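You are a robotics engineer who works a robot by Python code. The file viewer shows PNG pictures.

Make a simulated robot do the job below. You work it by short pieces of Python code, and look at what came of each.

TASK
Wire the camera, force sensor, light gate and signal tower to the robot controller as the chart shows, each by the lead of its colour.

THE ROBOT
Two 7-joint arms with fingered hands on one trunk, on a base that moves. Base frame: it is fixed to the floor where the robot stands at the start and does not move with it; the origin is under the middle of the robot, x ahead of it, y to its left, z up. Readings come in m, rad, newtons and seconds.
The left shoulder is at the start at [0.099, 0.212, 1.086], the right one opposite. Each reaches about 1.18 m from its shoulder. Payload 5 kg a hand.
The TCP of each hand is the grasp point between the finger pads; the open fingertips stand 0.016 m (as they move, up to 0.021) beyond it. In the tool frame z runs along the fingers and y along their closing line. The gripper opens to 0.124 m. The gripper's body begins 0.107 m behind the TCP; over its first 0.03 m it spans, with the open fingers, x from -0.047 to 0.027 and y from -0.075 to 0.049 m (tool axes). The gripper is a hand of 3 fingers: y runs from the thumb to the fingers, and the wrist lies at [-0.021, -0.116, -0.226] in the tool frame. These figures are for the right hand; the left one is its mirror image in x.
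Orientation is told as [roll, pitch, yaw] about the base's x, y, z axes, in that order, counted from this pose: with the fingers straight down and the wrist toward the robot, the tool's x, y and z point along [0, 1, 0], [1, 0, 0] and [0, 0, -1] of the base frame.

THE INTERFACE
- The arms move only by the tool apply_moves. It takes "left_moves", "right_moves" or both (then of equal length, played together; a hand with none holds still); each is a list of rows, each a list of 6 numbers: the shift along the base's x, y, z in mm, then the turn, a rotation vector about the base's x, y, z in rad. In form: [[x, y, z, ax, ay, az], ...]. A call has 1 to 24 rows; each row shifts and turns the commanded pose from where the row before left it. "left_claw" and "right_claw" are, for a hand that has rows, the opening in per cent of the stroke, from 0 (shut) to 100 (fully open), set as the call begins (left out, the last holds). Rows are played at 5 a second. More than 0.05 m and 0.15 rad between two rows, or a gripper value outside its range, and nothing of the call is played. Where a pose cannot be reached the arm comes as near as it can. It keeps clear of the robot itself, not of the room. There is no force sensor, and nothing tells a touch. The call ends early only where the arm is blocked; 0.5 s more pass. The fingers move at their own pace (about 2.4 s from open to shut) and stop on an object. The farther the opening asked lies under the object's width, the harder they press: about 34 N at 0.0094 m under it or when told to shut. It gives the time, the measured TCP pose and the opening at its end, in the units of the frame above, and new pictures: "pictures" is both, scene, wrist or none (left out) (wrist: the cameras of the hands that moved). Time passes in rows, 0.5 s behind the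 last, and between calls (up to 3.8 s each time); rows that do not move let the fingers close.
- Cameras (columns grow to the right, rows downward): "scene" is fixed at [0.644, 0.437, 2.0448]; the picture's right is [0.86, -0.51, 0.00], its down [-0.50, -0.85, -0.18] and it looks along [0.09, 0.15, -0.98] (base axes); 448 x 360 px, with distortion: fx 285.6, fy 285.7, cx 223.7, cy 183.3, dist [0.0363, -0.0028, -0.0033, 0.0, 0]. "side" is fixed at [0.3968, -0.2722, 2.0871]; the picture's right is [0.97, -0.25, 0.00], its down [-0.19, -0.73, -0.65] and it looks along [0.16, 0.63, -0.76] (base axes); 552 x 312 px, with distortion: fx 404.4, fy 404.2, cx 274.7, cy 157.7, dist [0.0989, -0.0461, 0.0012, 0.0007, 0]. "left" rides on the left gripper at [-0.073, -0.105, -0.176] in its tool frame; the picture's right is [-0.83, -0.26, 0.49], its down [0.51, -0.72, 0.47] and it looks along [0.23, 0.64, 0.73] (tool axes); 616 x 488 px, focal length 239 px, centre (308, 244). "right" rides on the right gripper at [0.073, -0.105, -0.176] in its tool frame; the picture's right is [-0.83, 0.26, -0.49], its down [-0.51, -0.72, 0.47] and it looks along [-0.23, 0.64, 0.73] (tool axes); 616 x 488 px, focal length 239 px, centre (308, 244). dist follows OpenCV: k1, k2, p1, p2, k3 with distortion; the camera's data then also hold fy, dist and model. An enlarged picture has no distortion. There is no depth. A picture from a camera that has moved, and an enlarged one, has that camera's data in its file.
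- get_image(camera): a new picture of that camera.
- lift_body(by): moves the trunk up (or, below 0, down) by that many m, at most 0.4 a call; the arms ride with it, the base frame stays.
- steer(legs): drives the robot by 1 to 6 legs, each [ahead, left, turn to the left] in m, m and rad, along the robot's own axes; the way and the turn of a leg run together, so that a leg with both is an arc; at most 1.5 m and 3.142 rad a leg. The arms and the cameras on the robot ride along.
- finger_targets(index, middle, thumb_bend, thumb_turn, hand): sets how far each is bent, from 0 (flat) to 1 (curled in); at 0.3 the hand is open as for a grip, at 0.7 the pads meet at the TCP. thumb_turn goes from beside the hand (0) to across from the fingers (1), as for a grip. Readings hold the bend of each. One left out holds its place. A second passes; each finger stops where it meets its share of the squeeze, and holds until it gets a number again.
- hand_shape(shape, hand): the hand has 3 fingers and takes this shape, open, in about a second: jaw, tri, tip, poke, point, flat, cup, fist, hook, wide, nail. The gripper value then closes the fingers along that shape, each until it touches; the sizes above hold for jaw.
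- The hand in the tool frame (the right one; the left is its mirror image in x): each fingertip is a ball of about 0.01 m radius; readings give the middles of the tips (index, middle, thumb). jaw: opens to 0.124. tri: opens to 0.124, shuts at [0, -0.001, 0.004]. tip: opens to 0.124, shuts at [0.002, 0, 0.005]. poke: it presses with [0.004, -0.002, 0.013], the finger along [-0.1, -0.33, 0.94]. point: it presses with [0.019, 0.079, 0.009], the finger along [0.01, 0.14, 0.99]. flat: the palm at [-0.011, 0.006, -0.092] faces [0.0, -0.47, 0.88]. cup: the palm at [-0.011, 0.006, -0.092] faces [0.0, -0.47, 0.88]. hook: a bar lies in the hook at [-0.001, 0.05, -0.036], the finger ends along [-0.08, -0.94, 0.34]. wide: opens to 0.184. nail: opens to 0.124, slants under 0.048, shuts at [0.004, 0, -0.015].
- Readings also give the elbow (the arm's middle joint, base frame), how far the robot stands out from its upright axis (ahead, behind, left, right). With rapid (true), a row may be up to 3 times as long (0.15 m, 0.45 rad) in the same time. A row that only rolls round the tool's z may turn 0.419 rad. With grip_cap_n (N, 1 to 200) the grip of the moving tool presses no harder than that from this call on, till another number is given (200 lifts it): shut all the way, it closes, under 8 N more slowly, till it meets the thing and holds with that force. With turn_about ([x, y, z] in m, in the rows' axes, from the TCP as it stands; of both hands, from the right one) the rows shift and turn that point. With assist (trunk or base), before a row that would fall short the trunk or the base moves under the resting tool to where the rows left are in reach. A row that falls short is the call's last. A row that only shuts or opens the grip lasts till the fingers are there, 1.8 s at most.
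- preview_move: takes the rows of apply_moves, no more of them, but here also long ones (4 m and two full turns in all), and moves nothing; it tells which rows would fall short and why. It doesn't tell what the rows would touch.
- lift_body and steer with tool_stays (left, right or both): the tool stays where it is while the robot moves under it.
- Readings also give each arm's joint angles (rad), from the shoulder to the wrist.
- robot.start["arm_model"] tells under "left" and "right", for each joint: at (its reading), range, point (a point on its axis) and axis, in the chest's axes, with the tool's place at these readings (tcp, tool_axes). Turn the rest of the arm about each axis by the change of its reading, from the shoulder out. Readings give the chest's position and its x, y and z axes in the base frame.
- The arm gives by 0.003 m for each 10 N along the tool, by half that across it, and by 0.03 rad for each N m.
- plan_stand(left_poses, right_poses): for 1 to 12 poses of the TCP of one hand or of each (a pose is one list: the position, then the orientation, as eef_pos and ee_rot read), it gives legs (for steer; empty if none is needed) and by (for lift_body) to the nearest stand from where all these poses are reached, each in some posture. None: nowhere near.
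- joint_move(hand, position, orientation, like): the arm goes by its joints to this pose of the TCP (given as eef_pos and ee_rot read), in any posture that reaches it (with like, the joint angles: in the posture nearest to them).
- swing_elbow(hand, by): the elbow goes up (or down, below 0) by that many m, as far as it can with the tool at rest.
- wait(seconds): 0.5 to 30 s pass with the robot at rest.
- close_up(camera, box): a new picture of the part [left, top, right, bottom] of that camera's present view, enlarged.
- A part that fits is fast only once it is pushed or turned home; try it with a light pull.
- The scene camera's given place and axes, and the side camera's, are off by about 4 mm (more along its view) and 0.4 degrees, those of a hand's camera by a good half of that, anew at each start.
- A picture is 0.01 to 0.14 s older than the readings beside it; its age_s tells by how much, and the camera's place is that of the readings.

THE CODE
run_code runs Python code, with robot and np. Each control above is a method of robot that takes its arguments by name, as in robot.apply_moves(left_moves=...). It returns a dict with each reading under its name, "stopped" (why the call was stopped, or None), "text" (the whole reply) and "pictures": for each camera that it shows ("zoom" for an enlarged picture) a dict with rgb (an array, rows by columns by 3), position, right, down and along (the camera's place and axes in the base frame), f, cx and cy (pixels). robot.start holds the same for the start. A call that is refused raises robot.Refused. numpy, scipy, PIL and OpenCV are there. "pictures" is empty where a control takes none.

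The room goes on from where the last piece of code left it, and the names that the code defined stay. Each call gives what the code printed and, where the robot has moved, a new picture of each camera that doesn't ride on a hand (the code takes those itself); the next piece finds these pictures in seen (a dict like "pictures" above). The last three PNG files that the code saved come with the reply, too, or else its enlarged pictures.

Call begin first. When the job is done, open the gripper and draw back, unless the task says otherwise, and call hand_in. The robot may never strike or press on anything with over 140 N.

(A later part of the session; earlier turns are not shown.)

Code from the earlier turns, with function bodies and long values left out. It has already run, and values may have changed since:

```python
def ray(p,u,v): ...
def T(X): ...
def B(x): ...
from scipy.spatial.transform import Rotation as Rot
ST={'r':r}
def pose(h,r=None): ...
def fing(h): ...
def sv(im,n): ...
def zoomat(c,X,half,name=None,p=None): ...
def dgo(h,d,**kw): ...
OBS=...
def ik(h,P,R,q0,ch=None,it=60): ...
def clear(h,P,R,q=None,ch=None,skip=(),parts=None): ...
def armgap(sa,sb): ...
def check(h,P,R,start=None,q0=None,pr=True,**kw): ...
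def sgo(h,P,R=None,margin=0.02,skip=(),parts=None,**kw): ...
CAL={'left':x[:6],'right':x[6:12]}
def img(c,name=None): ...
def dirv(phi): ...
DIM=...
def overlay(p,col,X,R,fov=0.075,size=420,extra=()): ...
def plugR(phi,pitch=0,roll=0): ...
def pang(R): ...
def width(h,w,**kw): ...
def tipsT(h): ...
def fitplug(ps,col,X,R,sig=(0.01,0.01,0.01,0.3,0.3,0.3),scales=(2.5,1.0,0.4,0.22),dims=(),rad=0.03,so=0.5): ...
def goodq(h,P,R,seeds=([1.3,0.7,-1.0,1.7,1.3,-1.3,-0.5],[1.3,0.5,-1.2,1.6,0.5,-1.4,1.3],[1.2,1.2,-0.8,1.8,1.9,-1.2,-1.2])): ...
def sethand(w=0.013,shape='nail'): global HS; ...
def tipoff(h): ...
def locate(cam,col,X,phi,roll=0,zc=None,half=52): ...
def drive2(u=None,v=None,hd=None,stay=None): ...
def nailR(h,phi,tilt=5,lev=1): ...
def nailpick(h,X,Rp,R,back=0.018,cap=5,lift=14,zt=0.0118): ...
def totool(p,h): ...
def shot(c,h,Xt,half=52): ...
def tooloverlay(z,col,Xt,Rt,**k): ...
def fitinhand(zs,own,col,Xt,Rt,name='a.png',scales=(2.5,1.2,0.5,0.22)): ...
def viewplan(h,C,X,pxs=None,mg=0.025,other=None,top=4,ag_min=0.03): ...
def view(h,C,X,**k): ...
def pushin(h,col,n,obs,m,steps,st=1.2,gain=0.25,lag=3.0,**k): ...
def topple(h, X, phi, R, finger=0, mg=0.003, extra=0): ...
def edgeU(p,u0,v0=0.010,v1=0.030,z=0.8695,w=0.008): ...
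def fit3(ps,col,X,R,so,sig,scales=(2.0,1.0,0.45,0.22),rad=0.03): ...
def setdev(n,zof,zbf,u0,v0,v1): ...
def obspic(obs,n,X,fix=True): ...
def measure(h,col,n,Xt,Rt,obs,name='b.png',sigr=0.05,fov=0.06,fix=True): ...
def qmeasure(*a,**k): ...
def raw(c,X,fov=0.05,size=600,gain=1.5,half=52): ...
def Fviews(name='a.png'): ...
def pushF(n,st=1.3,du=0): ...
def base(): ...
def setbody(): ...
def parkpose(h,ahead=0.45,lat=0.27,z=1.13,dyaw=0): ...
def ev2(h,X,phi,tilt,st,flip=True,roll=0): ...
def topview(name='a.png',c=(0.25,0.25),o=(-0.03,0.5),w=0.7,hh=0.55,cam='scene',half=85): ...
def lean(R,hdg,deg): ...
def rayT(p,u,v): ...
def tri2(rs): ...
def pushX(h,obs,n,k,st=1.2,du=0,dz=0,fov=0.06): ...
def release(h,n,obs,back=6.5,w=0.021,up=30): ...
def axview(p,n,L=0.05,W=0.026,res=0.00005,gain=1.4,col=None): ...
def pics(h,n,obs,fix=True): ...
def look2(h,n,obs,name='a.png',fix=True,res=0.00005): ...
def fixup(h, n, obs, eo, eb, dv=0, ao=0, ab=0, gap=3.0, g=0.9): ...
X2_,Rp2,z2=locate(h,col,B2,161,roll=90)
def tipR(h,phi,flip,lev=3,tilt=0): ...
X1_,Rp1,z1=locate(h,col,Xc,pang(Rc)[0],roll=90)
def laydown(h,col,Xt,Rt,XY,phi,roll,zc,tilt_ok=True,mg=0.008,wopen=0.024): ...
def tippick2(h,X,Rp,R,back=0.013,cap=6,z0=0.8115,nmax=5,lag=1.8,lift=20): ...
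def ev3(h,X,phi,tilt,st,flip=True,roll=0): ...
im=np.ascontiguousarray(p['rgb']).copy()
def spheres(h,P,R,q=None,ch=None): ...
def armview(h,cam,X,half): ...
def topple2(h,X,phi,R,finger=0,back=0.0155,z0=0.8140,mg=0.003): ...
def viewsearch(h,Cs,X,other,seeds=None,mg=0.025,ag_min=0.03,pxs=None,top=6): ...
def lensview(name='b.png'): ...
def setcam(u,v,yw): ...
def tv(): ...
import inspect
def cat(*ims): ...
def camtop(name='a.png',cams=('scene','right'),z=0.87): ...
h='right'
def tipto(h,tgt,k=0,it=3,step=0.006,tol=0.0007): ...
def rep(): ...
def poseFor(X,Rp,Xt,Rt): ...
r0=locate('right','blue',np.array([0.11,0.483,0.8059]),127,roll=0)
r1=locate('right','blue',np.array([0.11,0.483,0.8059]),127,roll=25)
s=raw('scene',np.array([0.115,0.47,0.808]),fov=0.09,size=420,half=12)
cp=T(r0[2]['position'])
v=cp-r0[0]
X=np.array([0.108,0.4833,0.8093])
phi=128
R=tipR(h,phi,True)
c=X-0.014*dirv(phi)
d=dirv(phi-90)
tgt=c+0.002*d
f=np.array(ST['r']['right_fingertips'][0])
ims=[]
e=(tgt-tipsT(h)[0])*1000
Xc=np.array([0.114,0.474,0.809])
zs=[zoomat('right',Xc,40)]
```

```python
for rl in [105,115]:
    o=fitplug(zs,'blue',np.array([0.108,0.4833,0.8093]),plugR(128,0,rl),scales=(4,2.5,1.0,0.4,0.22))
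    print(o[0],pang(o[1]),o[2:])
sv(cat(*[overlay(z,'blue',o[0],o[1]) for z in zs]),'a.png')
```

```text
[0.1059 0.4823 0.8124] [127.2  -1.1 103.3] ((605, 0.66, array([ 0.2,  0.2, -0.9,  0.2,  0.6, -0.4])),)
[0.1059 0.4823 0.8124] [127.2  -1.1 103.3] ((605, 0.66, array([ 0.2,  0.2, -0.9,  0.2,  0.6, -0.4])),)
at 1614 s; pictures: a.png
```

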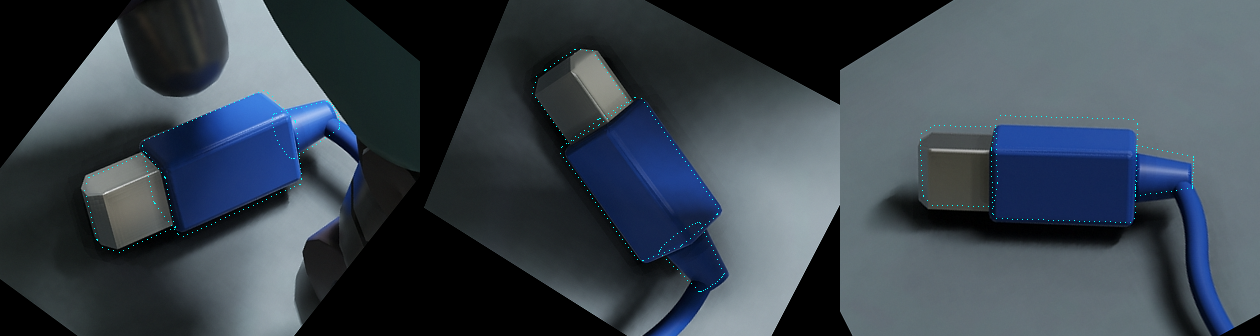

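```python
import cv2
def proj(p,X):
    v=B(X)-p['position']; zc=v@p['along']
    return np.array([p['cx']+p['f']*(v@p['right'])/zc, p['cy']+p['f']*(v@p['down'])/zc]),zc
tp=tipsT(h)
z1=zoomat('right',tp[0],40)
im=z1['rgb'].copy()
uv,zc=proj(z1,tp[0]); cv2.circle(im,tuple(int(a) for a in uv),int(z1['f']*0.01/zc),(255,255,0),1); cv2.circle(im,tuple(int(a) for a in uv),3,(255,0,0),-1)
# second view from the side camera
z2=zoomat('side',tp[0],14); im2=z2['rgb'].copy()
for k in range(2):
    uv,zc=proj(z2,tp[k]); cv2.circle(im2,tuple(int(a) for a in uv),int(z2['f']*0.01/zc),(255,255,0),1)
sv(cat(im,im2),'a.png'); print(tp, ST['r']['right_fingertips'])
```

```text
Traceback (most recent call last):
  File "code313", line 6, in <module>
    z1=zoomat('right',tp[0],40)
  File "code12", line 42, in zoomat
    return zoom(c,[u-hw,v-hh,u+hw,v+hh],name)
  File "code28", line 11, in zoom
    p=robot.close_up(camera=c,box=[int(round(b)) for b in box])['pictures']['zoom']
                                       ~~~~~^^^
TypeError: type numpy.ndarray doesn't define __round__ method
at 1614 s; pictures: none, as the robot has not moved
```

```python
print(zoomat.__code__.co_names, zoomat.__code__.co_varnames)
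users=[k for k,f in list(globals().items()) if hasattr(f,'__code__') and 'proj' in f.__code__.co_names]
print(users)
import gc, types
olds=[o for o in gc.get_objects() if isinstance(o,types.FunctionType) and o.__name__=='proj']
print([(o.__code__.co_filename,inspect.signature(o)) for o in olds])
import dis
for k in users:
    f=globals()[k]; ins=list(dis.get_instructions(f))
    for i,x in enumerate(ins):
        if x.argval=='proj':
            print(k,[ (y.opname[:9],y.argrepr) for y in ins[i:i+14]]); break
```

```text
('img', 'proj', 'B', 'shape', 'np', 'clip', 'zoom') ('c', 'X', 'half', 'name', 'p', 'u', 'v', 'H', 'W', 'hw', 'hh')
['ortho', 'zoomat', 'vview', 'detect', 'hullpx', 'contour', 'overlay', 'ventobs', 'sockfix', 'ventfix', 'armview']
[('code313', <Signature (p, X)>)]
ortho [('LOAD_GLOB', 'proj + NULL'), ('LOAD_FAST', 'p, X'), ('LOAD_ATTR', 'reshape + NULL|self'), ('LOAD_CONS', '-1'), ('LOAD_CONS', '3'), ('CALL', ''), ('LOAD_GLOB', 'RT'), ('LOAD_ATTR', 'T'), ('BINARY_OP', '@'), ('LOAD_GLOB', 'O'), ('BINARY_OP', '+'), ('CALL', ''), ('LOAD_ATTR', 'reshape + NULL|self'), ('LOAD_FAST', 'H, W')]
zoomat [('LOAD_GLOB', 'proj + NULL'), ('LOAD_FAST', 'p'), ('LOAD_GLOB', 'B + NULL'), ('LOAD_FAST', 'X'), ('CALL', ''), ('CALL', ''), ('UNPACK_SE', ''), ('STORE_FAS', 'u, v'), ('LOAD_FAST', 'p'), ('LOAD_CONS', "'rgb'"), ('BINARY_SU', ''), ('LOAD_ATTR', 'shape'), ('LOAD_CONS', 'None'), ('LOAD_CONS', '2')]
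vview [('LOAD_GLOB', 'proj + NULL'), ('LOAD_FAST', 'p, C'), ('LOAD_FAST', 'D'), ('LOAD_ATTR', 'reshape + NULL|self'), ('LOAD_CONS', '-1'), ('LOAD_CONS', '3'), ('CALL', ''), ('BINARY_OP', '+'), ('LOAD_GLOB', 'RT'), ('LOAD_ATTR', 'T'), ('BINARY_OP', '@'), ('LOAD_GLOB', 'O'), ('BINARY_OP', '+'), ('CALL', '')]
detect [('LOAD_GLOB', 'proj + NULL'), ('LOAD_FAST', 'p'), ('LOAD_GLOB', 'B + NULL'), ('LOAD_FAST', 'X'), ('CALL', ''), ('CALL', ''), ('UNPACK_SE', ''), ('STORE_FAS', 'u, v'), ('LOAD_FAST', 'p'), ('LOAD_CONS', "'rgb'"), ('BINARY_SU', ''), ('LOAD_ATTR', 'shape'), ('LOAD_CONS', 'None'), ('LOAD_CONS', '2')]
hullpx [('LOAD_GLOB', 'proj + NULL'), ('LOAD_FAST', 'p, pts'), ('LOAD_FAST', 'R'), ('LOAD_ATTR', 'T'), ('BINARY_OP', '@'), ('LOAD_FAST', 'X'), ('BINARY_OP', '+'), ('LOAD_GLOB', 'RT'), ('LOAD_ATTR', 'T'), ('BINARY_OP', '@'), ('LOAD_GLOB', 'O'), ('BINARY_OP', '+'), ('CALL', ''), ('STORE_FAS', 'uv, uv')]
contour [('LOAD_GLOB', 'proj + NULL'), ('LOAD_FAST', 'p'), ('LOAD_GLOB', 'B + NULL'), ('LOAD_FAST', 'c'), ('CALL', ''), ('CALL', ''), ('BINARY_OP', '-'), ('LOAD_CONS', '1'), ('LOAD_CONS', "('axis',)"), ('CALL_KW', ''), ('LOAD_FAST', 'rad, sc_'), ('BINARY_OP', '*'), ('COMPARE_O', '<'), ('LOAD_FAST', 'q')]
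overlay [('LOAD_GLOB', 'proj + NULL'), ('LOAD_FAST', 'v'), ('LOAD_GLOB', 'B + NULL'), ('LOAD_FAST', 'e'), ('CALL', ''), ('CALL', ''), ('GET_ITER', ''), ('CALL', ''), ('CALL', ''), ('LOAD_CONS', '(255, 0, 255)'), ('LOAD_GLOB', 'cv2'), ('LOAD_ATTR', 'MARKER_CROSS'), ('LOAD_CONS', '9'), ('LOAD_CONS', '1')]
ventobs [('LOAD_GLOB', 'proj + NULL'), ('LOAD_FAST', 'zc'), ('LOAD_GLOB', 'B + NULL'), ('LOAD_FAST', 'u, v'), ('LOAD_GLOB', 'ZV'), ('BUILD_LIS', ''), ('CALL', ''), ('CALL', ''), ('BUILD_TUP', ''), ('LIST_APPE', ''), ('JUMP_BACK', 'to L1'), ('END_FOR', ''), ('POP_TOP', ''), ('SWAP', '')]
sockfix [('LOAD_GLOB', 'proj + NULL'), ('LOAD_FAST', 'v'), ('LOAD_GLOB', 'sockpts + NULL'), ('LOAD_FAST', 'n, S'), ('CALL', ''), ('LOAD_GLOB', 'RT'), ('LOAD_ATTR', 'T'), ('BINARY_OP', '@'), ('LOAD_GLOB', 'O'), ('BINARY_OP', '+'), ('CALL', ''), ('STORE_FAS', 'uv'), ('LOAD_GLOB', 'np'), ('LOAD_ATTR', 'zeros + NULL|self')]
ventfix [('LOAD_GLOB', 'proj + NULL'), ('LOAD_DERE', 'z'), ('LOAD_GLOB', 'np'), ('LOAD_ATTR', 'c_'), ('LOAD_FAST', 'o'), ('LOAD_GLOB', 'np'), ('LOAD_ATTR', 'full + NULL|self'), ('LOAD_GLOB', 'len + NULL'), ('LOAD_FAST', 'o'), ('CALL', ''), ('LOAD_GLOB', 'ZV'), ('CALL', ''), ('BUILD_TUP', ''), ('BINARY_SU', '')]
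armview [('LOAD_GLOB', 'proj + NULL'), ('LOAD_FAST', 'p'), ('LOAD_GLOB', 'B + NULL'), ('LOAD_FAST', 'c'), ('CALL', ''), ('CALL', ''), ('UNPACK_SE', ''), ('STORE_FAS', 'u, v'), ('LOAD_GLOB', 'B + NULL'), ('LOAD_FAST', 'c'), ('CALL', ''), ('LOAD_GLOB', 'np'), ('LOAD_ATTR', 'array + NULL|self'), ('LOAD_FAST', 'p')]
at 1614 s; pictures: none, as the robot has not moved
```

```python
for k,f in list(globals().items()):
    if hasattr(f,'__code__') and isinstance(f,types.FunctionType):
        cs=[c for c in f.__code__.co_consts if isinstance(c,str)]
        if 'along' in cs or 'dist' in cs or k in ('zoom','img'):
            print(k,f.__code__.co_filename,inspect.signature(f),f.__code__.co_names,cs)
p=robot.get_image(camera='scene')['pictures']['scene']; print({k:v for k,v in p.items() if k!='rgb'})
p2=img('scene'); print({k:v for k,v in p2.items() if k!='rgb'})
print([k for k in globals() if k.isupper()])
```

```text
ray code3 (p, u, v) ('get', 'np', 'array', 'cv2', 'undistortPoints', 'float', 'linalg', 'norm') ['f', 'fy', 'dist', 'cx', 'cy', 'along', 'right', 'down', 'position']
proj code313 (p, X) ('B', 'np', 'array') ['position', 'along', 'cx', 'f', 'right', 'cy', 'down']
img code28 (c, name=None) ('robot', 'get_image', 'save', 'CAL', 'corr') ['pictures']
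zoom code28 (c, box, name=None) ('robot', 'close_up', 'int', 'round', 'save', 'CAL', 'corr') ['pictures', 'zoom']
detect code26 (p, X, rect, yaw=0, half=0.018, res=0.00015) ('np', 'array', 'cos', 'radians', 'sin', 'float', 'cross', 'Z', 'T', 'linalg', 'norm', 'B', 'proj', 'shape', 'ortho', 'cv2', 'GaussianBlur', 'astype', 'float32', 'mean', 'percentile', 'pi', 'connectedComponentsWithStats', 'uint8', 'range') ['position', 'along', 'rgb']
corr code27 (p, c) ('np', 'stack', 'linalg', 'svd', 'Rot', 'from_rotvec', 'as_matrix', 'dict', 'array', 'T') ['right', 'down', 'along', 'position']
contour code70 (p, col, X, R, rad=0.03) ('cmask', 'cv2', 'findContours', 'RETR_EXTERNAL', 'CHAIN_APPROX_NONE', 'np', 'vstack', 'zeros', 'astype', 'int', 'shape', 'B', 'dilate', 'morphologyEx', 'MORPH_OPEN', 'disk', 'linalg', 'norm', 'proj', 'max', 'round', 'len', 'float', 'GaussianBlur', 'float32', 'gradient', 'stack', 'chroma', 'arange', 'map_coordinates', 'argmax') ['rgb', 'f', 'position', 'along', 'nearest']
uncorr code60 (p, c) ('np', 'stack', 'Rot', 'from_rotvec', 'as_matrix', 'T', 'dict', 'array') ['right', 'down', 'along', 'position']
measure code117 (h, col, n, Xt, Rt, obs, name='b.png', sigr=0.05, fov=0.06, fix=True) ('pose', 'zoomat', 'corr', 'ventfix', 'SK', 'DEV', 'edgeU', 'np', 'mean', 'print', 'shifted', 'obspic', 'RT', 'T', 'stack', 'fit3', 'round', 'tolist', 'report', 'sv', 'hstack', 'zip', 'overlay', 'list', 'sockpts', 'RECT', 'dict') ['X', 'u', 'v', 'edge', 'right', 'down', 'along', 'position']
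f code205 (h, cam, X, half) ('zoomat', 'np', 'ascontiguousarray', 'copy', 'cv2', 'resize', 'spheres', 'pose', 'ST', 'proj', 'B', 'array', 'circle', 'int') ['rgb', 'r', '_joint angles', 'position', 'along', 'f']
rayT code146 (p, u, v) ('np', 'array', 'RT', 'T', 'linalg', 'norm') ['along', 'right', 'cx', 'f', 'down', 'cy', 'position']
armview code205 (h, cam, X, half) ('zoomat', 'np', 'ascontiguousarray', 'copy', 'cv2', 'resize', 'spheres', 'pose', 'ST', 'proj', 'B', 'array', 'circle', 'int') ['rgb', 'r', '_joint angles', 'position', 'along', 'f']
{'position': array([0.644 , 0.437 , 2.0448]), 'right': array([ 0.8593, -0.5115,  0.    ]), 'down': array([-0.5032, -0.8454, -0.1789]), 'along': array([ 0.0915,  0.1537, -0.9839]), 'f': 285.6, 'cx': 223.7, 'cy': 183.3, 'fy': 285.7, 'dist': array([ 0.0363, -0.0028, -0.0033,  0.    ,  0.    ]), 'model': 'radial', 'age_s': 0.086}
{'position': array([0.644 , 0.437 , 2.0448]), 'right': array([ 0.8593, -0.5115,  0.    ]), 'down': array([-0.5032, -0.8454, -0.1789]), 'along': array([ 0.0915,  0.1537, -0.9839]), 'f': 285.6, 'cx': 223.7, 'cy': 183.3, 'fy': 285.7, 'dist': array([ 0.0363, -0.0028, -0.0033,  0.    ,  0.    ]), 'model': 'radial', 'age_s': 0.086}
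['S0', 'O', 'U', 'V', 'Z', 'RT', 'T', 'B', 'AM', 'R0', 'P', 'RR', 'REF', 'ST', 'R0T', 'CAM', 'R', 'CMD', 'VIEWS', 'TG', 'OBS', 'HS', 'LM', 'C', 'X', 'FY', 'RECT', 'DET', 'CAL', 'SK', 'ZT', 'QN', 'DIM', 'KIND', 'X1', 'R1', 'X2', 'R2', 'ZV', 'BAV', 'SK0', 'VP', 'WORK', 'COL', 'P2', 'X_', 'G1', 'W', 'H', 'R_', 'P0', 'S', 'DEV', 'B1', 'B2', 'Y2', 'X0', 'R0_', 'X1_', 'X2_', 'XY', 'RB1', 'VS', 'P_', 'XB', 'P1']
at 1614 s; pictures: none, as the robot has not moved
```

```python
def proj(p,X):
    v=np.asarray(X,float)-np.asarray(p['position'])
    z=v@np.asarray(p['along']); x=(v@np.asarray(p['right']))/z; y=(v@np.asarray(p['down']))/z
    dd=p.get('dist')
    if dd is not None:
        k1,k2,p1,p2,k3=dd; r2=x*x+y*y; k=1+k1*r2+k2*r2**2+k3*r2**3
        x,y=x*k+2*p1*x*y+p2*(r2+2*x*x), y*k+p1*(r2+2*y*y)+2*p2*x*y
    return np.stack([p['cx']+p['f']*x,p['cy']+p.get('fy',p['f'])*y],-1)
o2=fitplug(zs,'blue',np.array([0.108,0.4833,0.8093]),plugR(128,0,105),scales=(4,2.5,1.0,0.4,0.22)); print(o2[0],pang(o2[1]),o[0])
print(ray(p,100,80), proj(p,ray(p,100,80)[0]+ray(p,100,80)[1]))
print(DIM,CAL)
tp=tipsT(h)
ims=[]
for cam,hf in [('right',40),('side',14),('scene',10)]:
    z1=zoomat(cam,tp[0],hf); im=np.ascontiguousarray(z1['rgb'].copy())
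    for k in range(2):
        uv=proj(z1,B(tp[k])); zc=(B(tp[k])-z1['position'])@z1['along']
        cv2.circle(im,tuple(int(a) for a in uv),int(z1['f']*0.01/zc),(255,255,0),1); cv2.circle(im,tuple(int(a) for a in uv),3,(255,0,0),-1)
    ims.append(im)
sv(cat(*ims),'a.png'); print(tp, ST['r']['right_fingertips'])
```

```text
[0.1059 0.4823 0.8124] [127.2  -1.1 103.3] [0.1059 0.4823 0.8124]
(array([0.644 , 0.437 , 2.0448]), array([-0.0846,  0.5883, -0.8042])) [100.0015  80.0213]
{'round': {'L': 0.026, 'D': 0.0128, 'pin': 0.009, 'pd': 0.006, 'rl': 0.01, 'r0': 0.009, 'r1': 0.0053}, 'flat': {'L': 0.0253, 'W': 0.0153, 'H': 0.0117, 'pin': 0.013, 'pw': 0.012, 'ph': 0.008, 'rl': 0.01, 'r0': 0.009, 'r1': 0.0056}} {'left': array([-0.0007,  0.0009, -0.0005, -0.0012, -0.0023, -0.0011]), 'right': array([-0.0007,  0.0023, -0.0031, -0.0064, -0.003 ,  0.0019])}
[[0.1156 0.3721 0.8499]
 [0.0675 0.3346 0.8486]] [[0.0004, 0.0302, 0.0057], [-0.0133, -0.0043, -0.0571], [0.0001, -0.0308, 0.0039]]
at 1614 s; pictures: a.png
```

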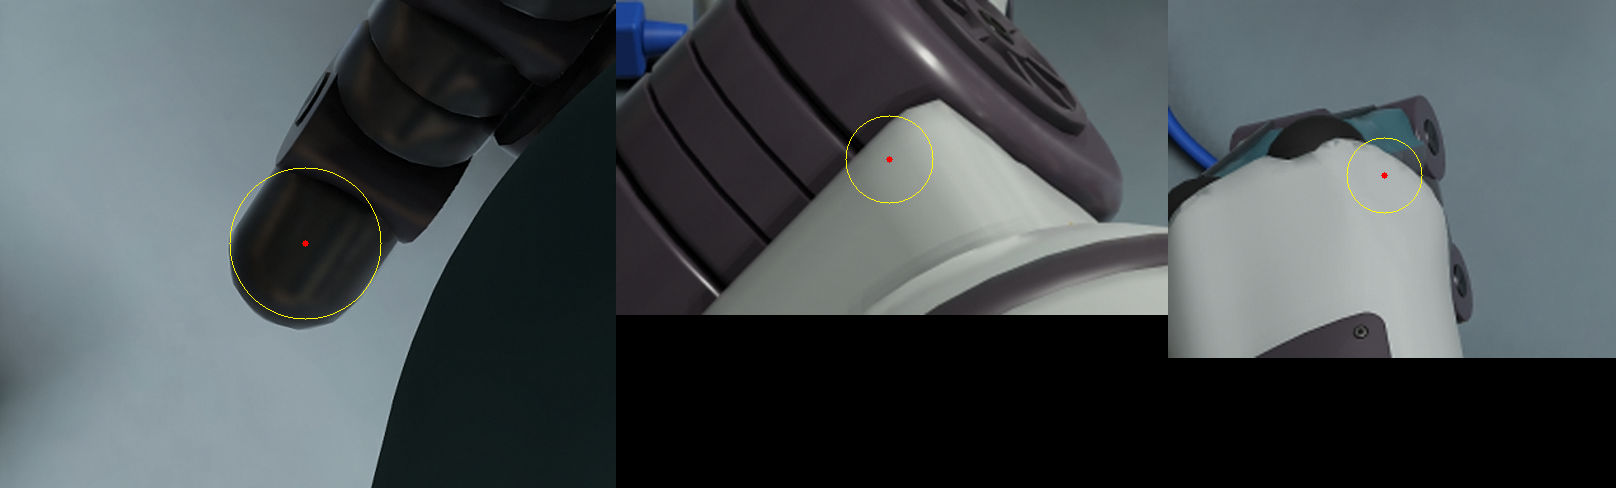

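```python
X=np.array([0.1075,0.483,0.8093]); phi=127.5
R=tipR(h,phi,True)
c=X-0.014*dirv(phi); d=dirv(phi-90)
tgt=c-0.001*d; tgt[2]=0.834
f=np.array(ST['r']['right_fingertips'][0])
sgo(h,tgt+[0,0,0.015]-R@f,R,margin=0.01,quiet=True,step=0.015)
print(tipto(h,tgt,it=4))
ims=[]
e=(tgt-tipsT(h)[0])*1000; e[2]=-7; e[:2]*=0.6
dgo(h,e,step=0.002,quiet=True); rep()
for mv in [d*2+np.array([0,0,-4.5]),d*5+np.array([0,0,-1.5]),d*5+np.array([0,0,-1.0])]:
    dgo(h,mv,step=0.002,quiet=True); rep()
sv(cat(*ims),'a.png')
```

```text
[ 0.9176  0.8485 -1.214 ]
[ 1.9  0.2 -0.6] s -1.5 a -2.2 z 826.6
[2.1 2.4 2.9] s 3.0 a 0.5 z 825.9
[1.7 1.7 3.1] s 7.2 a 0.1 z 824.5
[1.  1.8 1.7] s 8.8 a -0.6 z 822.8
at 1623 s; pictures: scene, side, a.png
```

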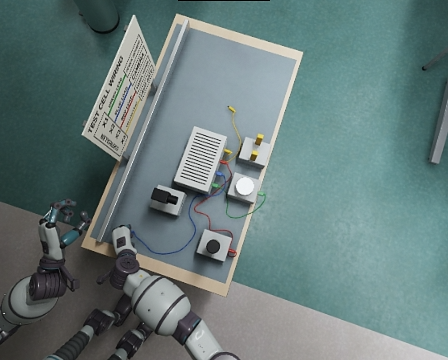

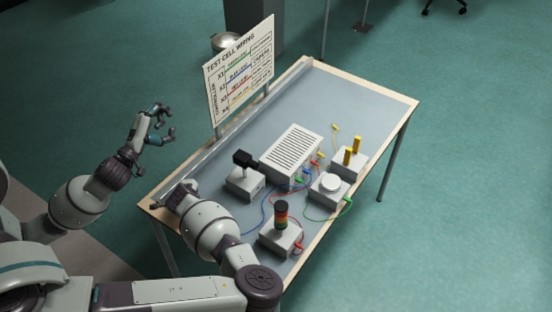

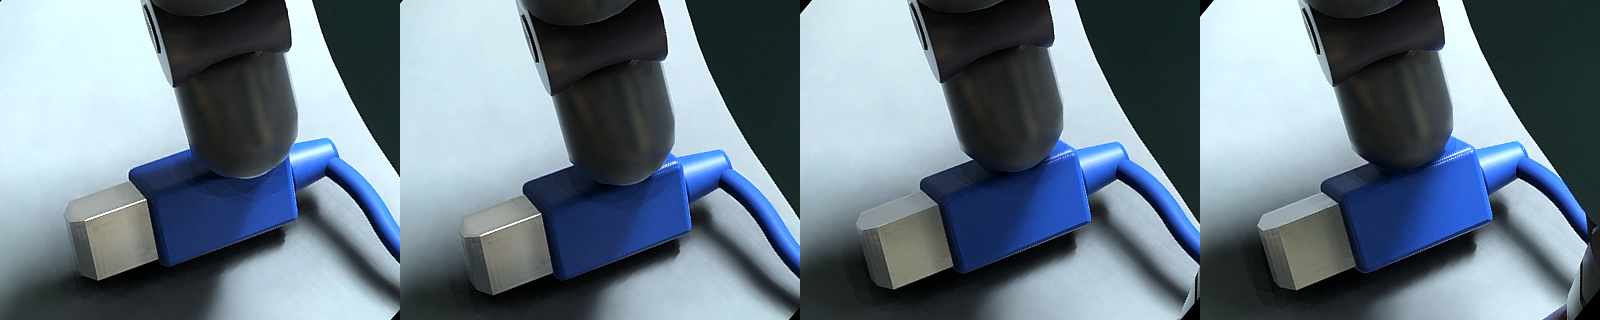

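```python
ims=[]
for mv in [d*5+np.array([0,0,-0.5]),d*5+np.array([0,0,-1.0]),d*5+np.array([0,0,-1.0]),d*4+np.array([0,0,-0.5])]:
    dgo(h,mv,step=0.003,quiet=True); rep()
sv(cat(*ims),'a.png')
```

```text
[1.1 2.7 1.2] s 14.7 a 0.7 z 822.2
[-0.5  2.3  1.2] s 19.6 a 1.4 z 820.9
[0.2 2.7 0.6] s 25.4 a 1.4 z 819.3
[-1.   2.5  1.4] s 28.3 a 2.0 z 819.6
at 1626 s; pictures: scene, side, a.png
```

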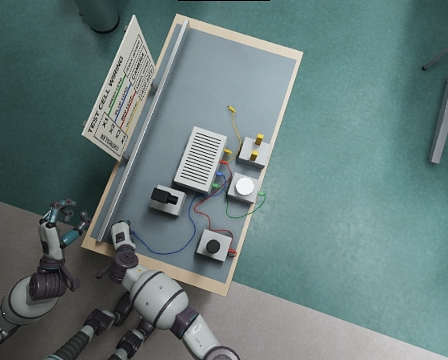

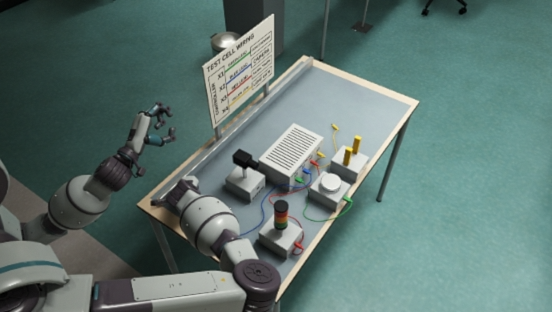

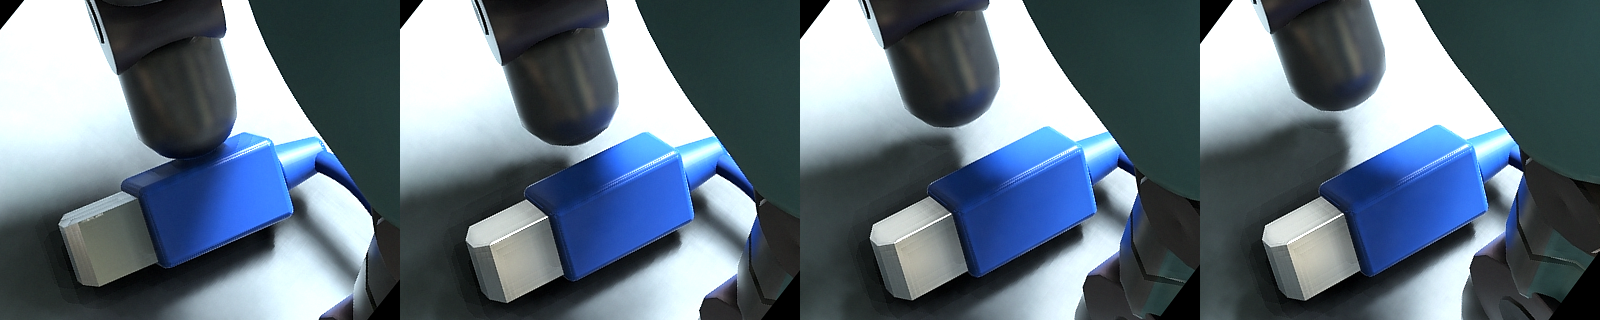

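```python
dgo(h,[0,0,18],step=0.006,quiet=True)
z_=zoomat('right',c,40)
o=fitplug([z_],'blue',np.array([0.106,0.483,0.8093]),plugR(133,0,108),sig=(0.01,0.01,2e-5,0.3,0.02,0.3),scales=(4,2.5,1.0,0.4,0.22)); print(o[0],pang(o[1]),o[2:])
X=o[0]; phi=pang(o[1])[0]%360
c=X-0.0145*dirv(phi); d=dirv(phi-90)
tgt=c-0.015*d; tgt[2]=0.838
tipto(h,tgt,it=1)
tgt[2]=0.8235
print(tipto(h,tgt,it=3))
ims=[]; rep()
for mv in [d*6,d*5,d*5]:
    dgo(h,mv,step=0.002,quiet=True); rep()
sv(cat(*ims),'a.png')
```

```text
[0.1066 0.4825 0.8095] [132.    1.6 112.8] ((190, 0.49, array([-0.1,  0. ])),)
[1.4855 1.0025 0.7751]
[2.4 1.8 2.9] s -13.2 a -0.2 z 824.3
[ 2.  -0.2  0.9] s -8.9 a -1.5 z 822.3
[2.6 2.1 1. ] s -3.1 a 0.1 z 822.6
[0.6 1.8 1.2] s 0.2 a 1.2 z 822.8
at 1634 s; pictures: scene, side, a.png
```

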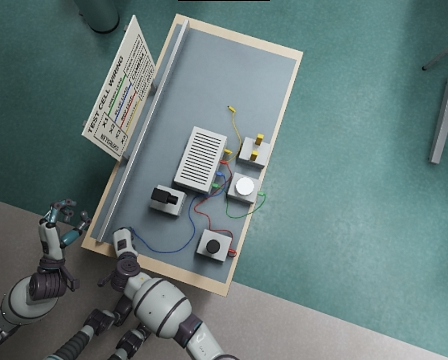

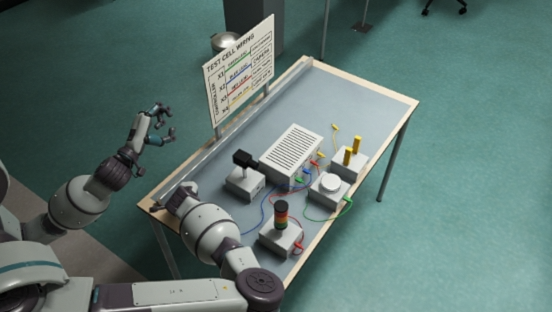

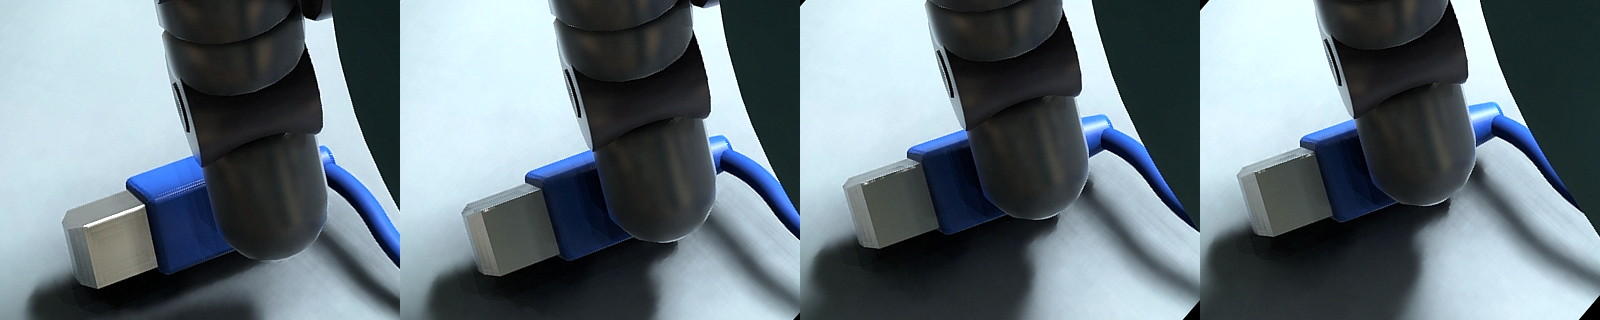

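```python
dgo(h,-d*4+np.array([0,0,18]),step=0.004,quiet=True)
dgo(h,d*25+np.array([0,0,4]),step=0.008,quiet=True)
z_=zoomat('right',c+0.008*d,40)
o=fitplug([z_],'blue',X+0.008*d,plugR(128,0,112),sig=(0.01,0.01,2e-5,0.3,0.02,0.3),scales=(6,4,2.5,1.0,0.4,0.22)); print(o[0],pang(o[1]),o[2:])
sv(cat(overlay(z_,'blue',o[0],o[1]),z_['rgb']),'a.png')
```

```text
[0.1164 0.4883 0.8091] [128.   -3.   98.1] ((166, 0.63, array([-0., -0.])),)
at 1637 s; pictures: scene, side, a.png
```

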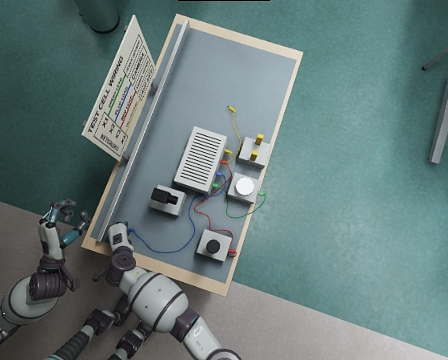

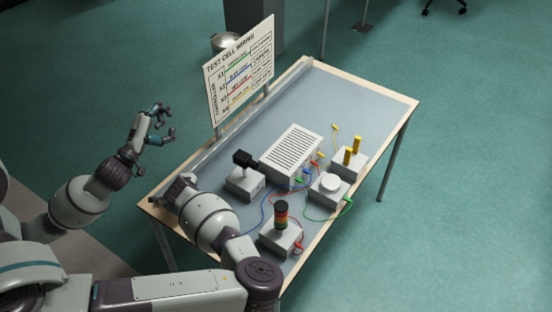

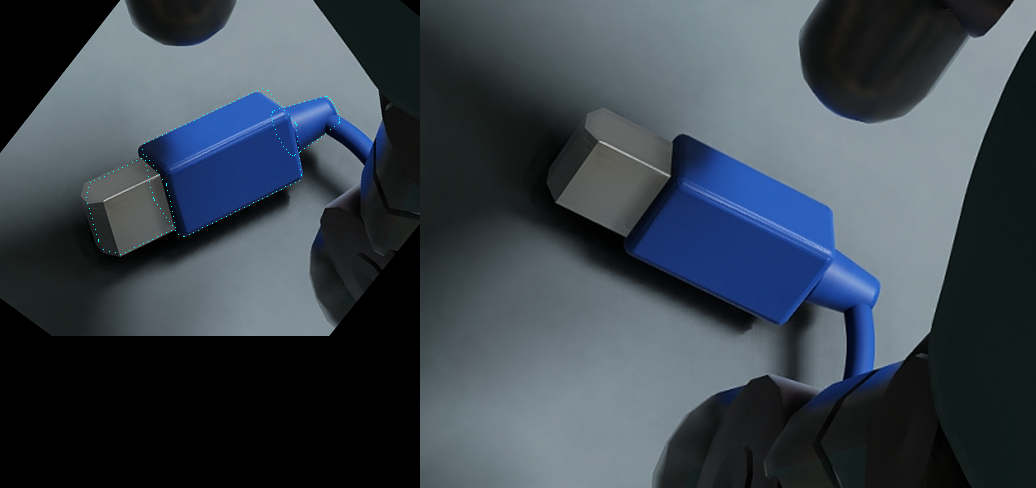

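```python
X=o[0].copy(); phi=pang(o[1])[0]%360
c=X-0.0135*dirv(phi); d=dirv(phi-90)
tgt=c-0.0015*d; tgt[2]=0.833
print(tipto(h,tgt,it=4))
ims=[]
e=(tgt-tipsT(h)[0])*1000; e[2]=-6; e[:2]*=0.6
dgo(h,e,step=0.002,quiet=True)
e=(tgt-tipsT(h)[0])*1000; e[2]=(0.821-tipsT(h)[0][2])*1000; e[:2]*=0.5
dgo(h,e,step=0.002,quiet=True); rep()
for mv in [d*6+np.array([0,0,-1]),d*6+np.array([0,0,-2]),d*5+np.array([0,0,-2])]:
    dgo(h,mv,step=0.003,quiet=True); rep()
sv(cat(*ims),'a.png')
```

```text
[-0.5917 -2.0598  0.475 ]
[2.5 4.2 5. ] s 4.3 a -0.3 z 824.8
[2.3 4.1 6.7] s 6.1 a 0.8 z 824.8
[4.  2.7 5.2] s 12.6 a -1.4 z 821.2
[2.7 2.6 1.9] s 17.9 a -0.1 z 816.0
at 1644 s; pictures: scene, side, a.png
```

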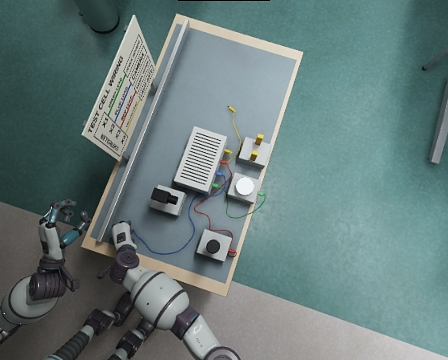

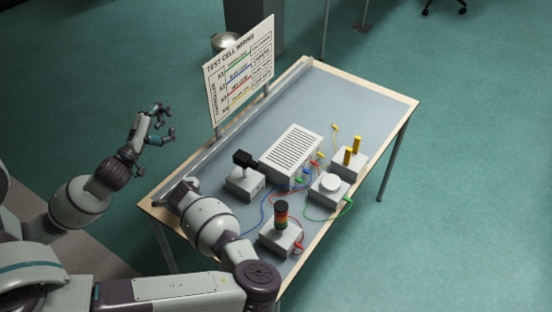

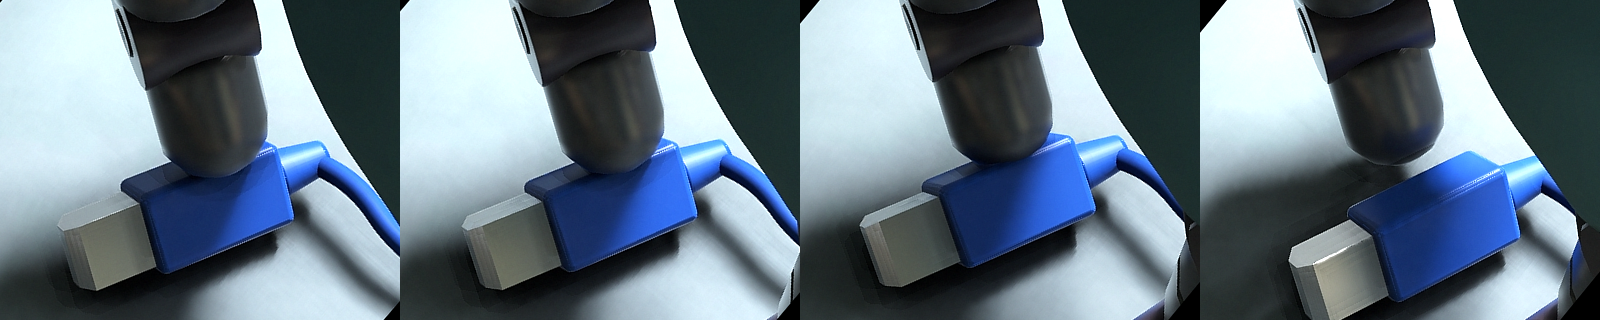

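```python
dgo(h,[0,0,25],step=0.006,quiet=True)
dgo(h,d*10+np.array([0,0,10])-dirv(phi)*15,step=0.01,quiet=True)
z_=zoomat('right',c-0.004*d,44)
o=fitplug([z_],'blue',X-0.006*d,plugR(135,0,105),sig=(0.01,0.01,2e-5,0.3,0.02,0.3),scales=(8,6,4,2.5,1.0,0.4,0.22)); print(o[0],pang(o[1]),o[2:])
sv(cat(overlay(z_,'blue',o[0],o[1]),z_['rgb']),'a.png')
X=o[0].copy(); phi=pang(o[1])[0]%360
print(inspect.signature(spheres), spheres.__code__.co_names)
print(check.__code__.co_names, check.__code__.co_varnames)
print(plugR(90,0,0), plugR(90,0,90), tipR('left',90,False), tipR('right',90,True), tipR('right',90,True,tilt=10), tipoff('left'), tipoff('right'))
```

```text
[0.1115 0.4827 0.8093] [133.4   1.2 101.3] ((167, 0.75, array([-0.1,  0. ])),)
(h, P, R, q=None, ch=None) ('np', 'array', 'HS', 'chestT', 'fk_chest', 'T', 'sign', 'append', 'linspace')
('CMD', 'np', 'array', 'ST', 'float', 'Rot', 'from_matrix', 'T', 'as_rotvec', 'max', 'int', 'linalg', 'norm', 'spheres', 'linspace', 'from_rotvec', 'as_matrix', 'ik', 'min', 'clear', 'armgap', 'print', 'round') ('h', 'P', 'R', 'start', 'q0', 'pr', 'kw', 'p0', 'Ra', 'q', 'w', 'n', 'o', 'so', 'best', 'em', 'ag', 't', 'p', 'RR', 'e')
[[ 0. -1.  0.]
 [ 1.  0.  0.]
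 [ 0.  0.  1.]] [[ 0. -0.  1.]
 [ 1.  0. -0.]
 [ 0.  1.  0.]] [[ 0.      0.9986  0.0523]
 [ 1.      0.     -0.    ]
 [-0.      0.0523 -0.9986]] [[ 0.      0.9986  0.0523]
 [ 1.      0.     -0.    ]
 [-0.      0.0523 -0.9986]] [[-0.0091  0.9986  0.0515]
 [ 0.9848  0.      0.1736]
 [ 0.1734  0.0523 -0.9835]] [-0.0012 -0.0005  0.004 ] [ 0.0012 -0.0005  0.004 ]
at 1647 s; pictures: scene, side, a.png
```

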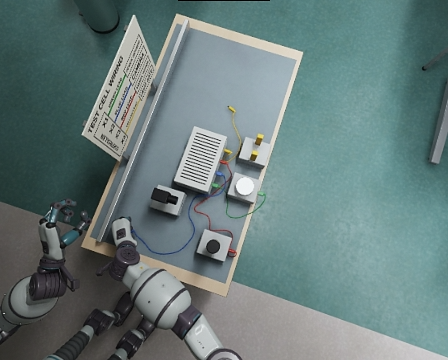

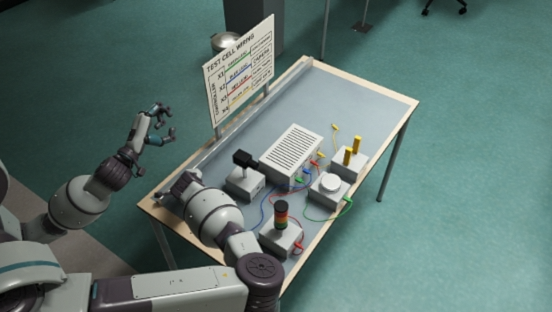

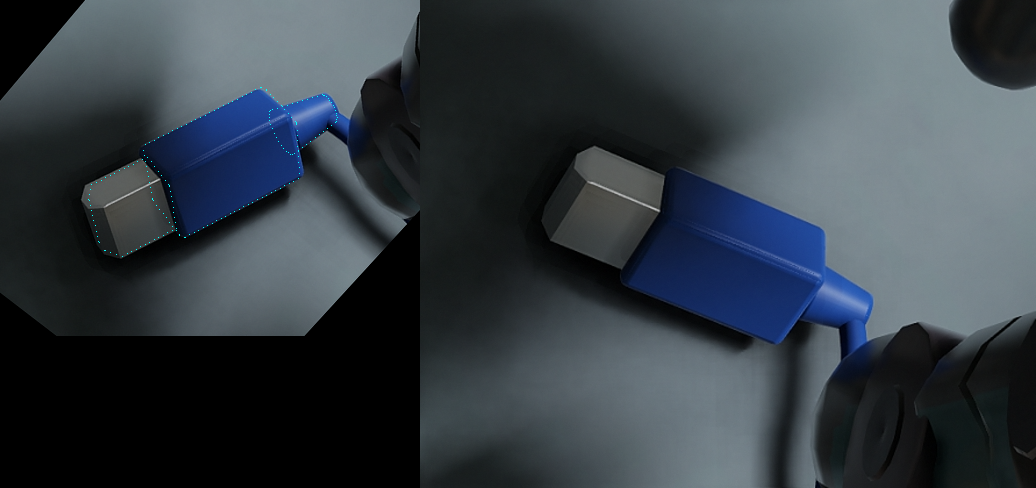

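```python
sethand(0.022,'tip')
def rollabout(phi,deg): return Rot.from_rotvec(np.radians(deg)*dirv(phi)).as_matrix()
for tl in [-20,-25,-30,-35]:
    RL=tipR('left',phi,False,tilt=tl)
    pin=X-0.004*dirv(phi); pin[2]=0.8115
    PL=pin-RL@tipoff('left')
    q,e=goodq('left',PL,RL)
    print(tl,np.round(q,2),round(float(e),4),clear('left',PL,RL,q,skip=('table',)),clear('left',PL,RL,q,skip=tuple(k for k in OBS if k!='table')))
qpick=q
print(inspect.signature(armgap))
for Xh,ph,rl in [((0.11,0.44,0.93),95,-70),((0.11,0.44,0.93),95,-90),((0.10,0.42,0.95),110,-70),((0.10,0.42,0.95),90,-60),((0.10,0.42,0.95),80,-70)]:
    Xh=np.array(Xh)
    RL=rollabout(ph,rl)@tipR('left',ph,False,tilt=-30); PL=Xh-0.004*dirv(ph)-RL@tipoff('left')
    RR_=rollabout(ph,rl+90)@tipR('right',ph,True,tilt=10); PR=Xh-0.019*dirv(ph)-RR_@tipoff('right')
    ql,el=ik('left',PL,RL,qpick,it=200)[:2]; qr,er=ik('right',PR,RR_,np.array(ST['r']['right_joint angles']),it=200)[:2]
    sl=spheres('left',PL,RL,ql); sr=spheres('right',PR,RR_,qr)
    pairs=sorted([(round(float(np.linalg.norm(a[0]-b[0])-a[1]-b[1]),4),a[2],b[2]) for a in sl for b in sr])
    big=[p for p in pairs if p[1] in ('palm','wrist','cam','fore') or p[2] in ('palm','wrist','cam','fore')][:2]
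    print(ph,rl,np.round(ql,2),round(float(el),4),clear('left',PL,RL,ql),np.round(qr,2),round(float(er),4),clear('right',PR,RR_,qr),pairs[:3],big)
print([ (j['range']) for j in robot.start['arm_model']['left']['joints']] if 'joints' in robot.start['arm_model']['left'] else robot.start['arm_model']['left'].keys())
```

```text
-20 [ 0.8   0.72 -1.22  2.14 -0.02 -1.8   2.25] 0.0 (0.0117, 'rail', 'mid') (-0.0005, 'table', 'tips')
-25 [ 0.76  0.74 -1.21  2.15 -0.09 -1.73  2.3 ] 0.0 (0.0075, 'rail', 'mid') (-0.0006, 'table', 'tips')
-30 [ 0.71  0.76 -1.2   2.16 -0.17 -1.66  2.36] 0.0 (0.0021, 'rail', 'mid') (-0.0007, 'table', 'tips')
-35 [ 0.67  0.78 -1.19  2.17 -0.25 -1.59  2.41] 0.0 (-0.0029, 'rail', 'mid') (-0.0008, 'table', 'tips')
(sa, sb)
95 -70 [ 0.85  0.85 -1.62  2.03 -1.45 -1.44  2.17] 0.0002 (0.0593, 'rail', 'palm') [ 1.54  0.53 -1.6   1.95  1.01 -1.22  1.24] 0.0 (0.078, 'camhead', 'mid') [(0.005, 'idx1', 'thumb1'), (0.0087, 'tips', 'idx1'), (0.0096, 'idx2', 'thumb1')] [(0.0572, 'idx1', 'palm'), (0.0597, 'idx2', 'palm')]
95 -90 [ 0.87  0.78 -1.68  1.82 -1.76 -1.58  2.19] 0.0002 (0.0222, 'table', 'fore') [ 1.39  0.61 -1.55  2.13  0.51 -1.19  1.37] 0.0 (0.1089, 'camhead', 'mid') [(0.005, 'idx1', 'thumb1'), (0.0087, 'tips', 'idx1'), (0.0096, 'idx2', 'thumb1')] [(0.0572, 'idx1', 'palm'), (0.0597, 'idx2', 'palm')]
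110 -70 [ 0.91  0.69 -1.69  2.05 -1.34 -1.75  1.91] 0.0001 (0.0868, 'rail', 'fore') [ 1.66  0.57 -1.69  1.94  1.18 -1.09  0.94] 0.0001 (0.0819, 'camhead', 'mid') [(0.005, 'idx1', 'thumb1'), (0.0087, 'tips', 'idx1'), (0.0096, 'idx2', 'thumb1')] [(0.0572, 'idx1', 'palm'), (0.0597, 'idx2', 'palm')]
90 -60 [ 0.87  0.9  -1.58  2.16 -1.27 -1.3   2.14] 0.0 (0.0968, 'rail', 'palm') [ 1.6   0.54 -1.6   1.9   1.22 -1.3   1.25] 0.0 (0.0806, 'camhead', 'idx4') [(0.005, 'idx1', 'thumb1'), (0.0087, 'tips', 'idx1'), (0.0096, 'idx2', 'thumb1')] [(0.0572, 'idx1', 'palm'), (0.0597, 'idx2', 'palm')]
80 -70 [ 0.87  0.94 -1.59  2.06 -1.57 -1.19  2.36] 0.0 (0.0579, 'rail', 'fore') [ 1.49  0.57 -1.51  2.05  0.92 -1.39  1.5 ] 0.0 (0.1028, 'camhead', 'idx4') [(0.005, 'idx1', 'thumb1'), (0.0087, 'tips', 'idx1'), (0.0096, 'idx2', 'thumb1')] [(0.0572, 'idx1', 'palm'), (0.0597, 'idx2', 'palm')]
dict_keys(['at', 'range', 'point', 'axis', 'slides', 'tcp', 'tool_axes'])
at 1647 s; pictures: none, as the robot has not moved
```

```python
print(robot.start['arm_model']['left']['range'])
sethand(0.04,'tip')
R=tipR(h,140,True); f=np.array(ST['r']['right_fingertips'][0])
d=dirv(phi+90)
tgt=X+0.001*dirv(phi)-0.022*d; tgt[2]=0.845
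sgo(h,tgt-R@f,R,margin=0.008,quiet=True,step=0.012)
tgt[2]=0.8165; print(tipto(h,tgt,it=2))
c=X.copy(); ims=[]; rep()
dgo(h,dirv(232)*20,step=0.004,quiet=True); rep()
dgo(h,dirv(255)*16,step=0.004,quiet=True); rep()
dgo(h,-dirv(255)*4+np.array([0,0,35]),step=0.008,quiet=True); rep()
sv(cat(*ims),'a.png')
```

```text
[[-1.15192, 2.96706], [-0.40143, 2.56563], [-2.56563, 2.56563], [0.03491, 2.51327], [-2.86234, 2.86234], [-2.00713, 2.00713], [-3.00197, 3.00197]]
[-1.0301  1.6124  0.4281]
[1.2 0.9 0. ] s -22.4 a 2.9 z 816.9
[0.7 1.1 0.6] s -2.3 a 0.4 z 817.5
[1.8 1.9 0.2] s 10.0 a -8.2 z 817.1
[1.3 2.7 0.8] s 6.4 a -5.2 z 852.7
at 1654 s; pictures: scene, side, a.png
```

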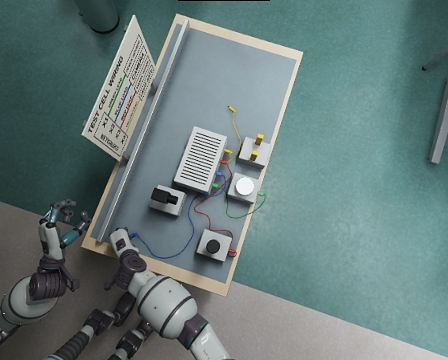

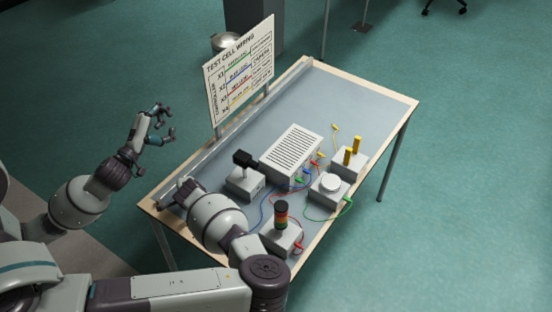

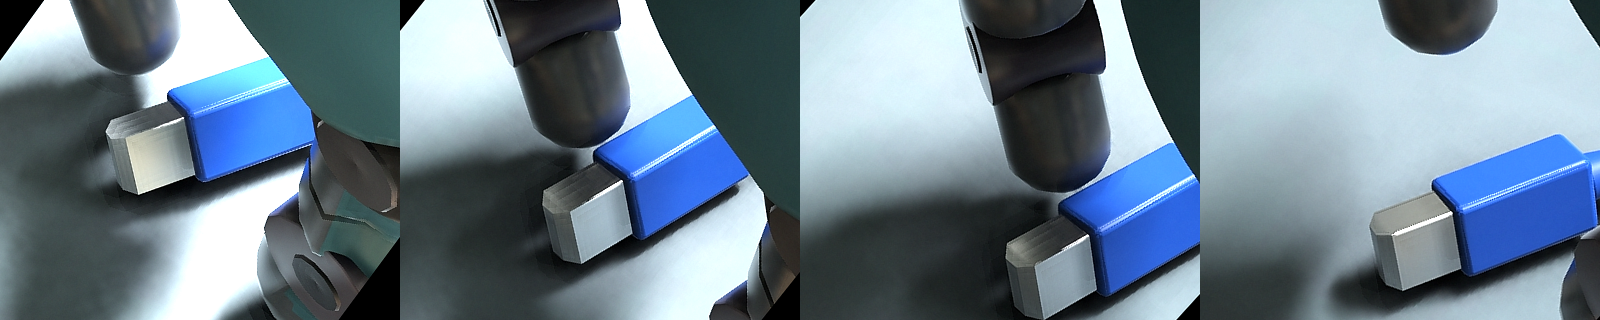

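```python
dgo(h,np.array([0,0,10])-dirv(140)*25,step=0.01,quiet=True)
z_=zoomat('right',np.array([0.11,0.45,0.808]),50)
o=fitplug([z_],'blue',np.array([0.103,0.458,0.8085]),plugR(142,0,95),sig=(0.01,0.01,2e-5,0.3,0.02,0.3),scales=(8,6,4,2.5,1.0,0.4,0.22)); print(o[0],pang(o[1]),o[2:])
sv(cat(overlay(z_,'blue',o[0],o[1]),z_['rgb']),'a.png')
X=o[0].copy(); phi=pang(o[1])[0]%360
sgo('right',np.array([0.13,0.33,0.98]),tipR('right',100,True),quiet=True)
sgo('right',np.array([0.12,0.22,1.10]),tipR('right',90,True),quiet=True)
ST['r']=robot.hand_shape(shape='tip',hand='left')
width('left',0.024); fing('left')
RL=tipR('left',phi,False,tilt=-28); PL=np.array([0.07,0.52,1.08])
q,e=goodq('left',PL,RL); print(q,e, pose('left'), ST['r']['left_joint angles'])
```

```text
[0.0999 0.4637 0.8086] [140.5   0.8  97.7] ((198, 0.75, array([-0.1,  0. ])),)
tip 0.0227 [0.62, 0.93, 0.63, 1.0] [[-0.002, 0.0205, 0.0054], [0.0113, -0.0046, -0.0574], [0.0002, -0.0235, 0.0034]]
[ 1.8467  0.8195 -1.8417  2.5033  0.751  -1.9965  2.9372] 0.03314594425223888 (array([0.1817, 0.5391, 1.1531]), array([[-0.0156,  0.4011,  0.9159],
       [ 0.8592,  0.4739, -0.1929],
       [-0.5114,  0.7839, -0.352 ]])) [0.19, 0.26, -0.284, 2.431, -0.951, -0.92, 1.388]
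at 1662 s; pictures: scene, side, a.png
```

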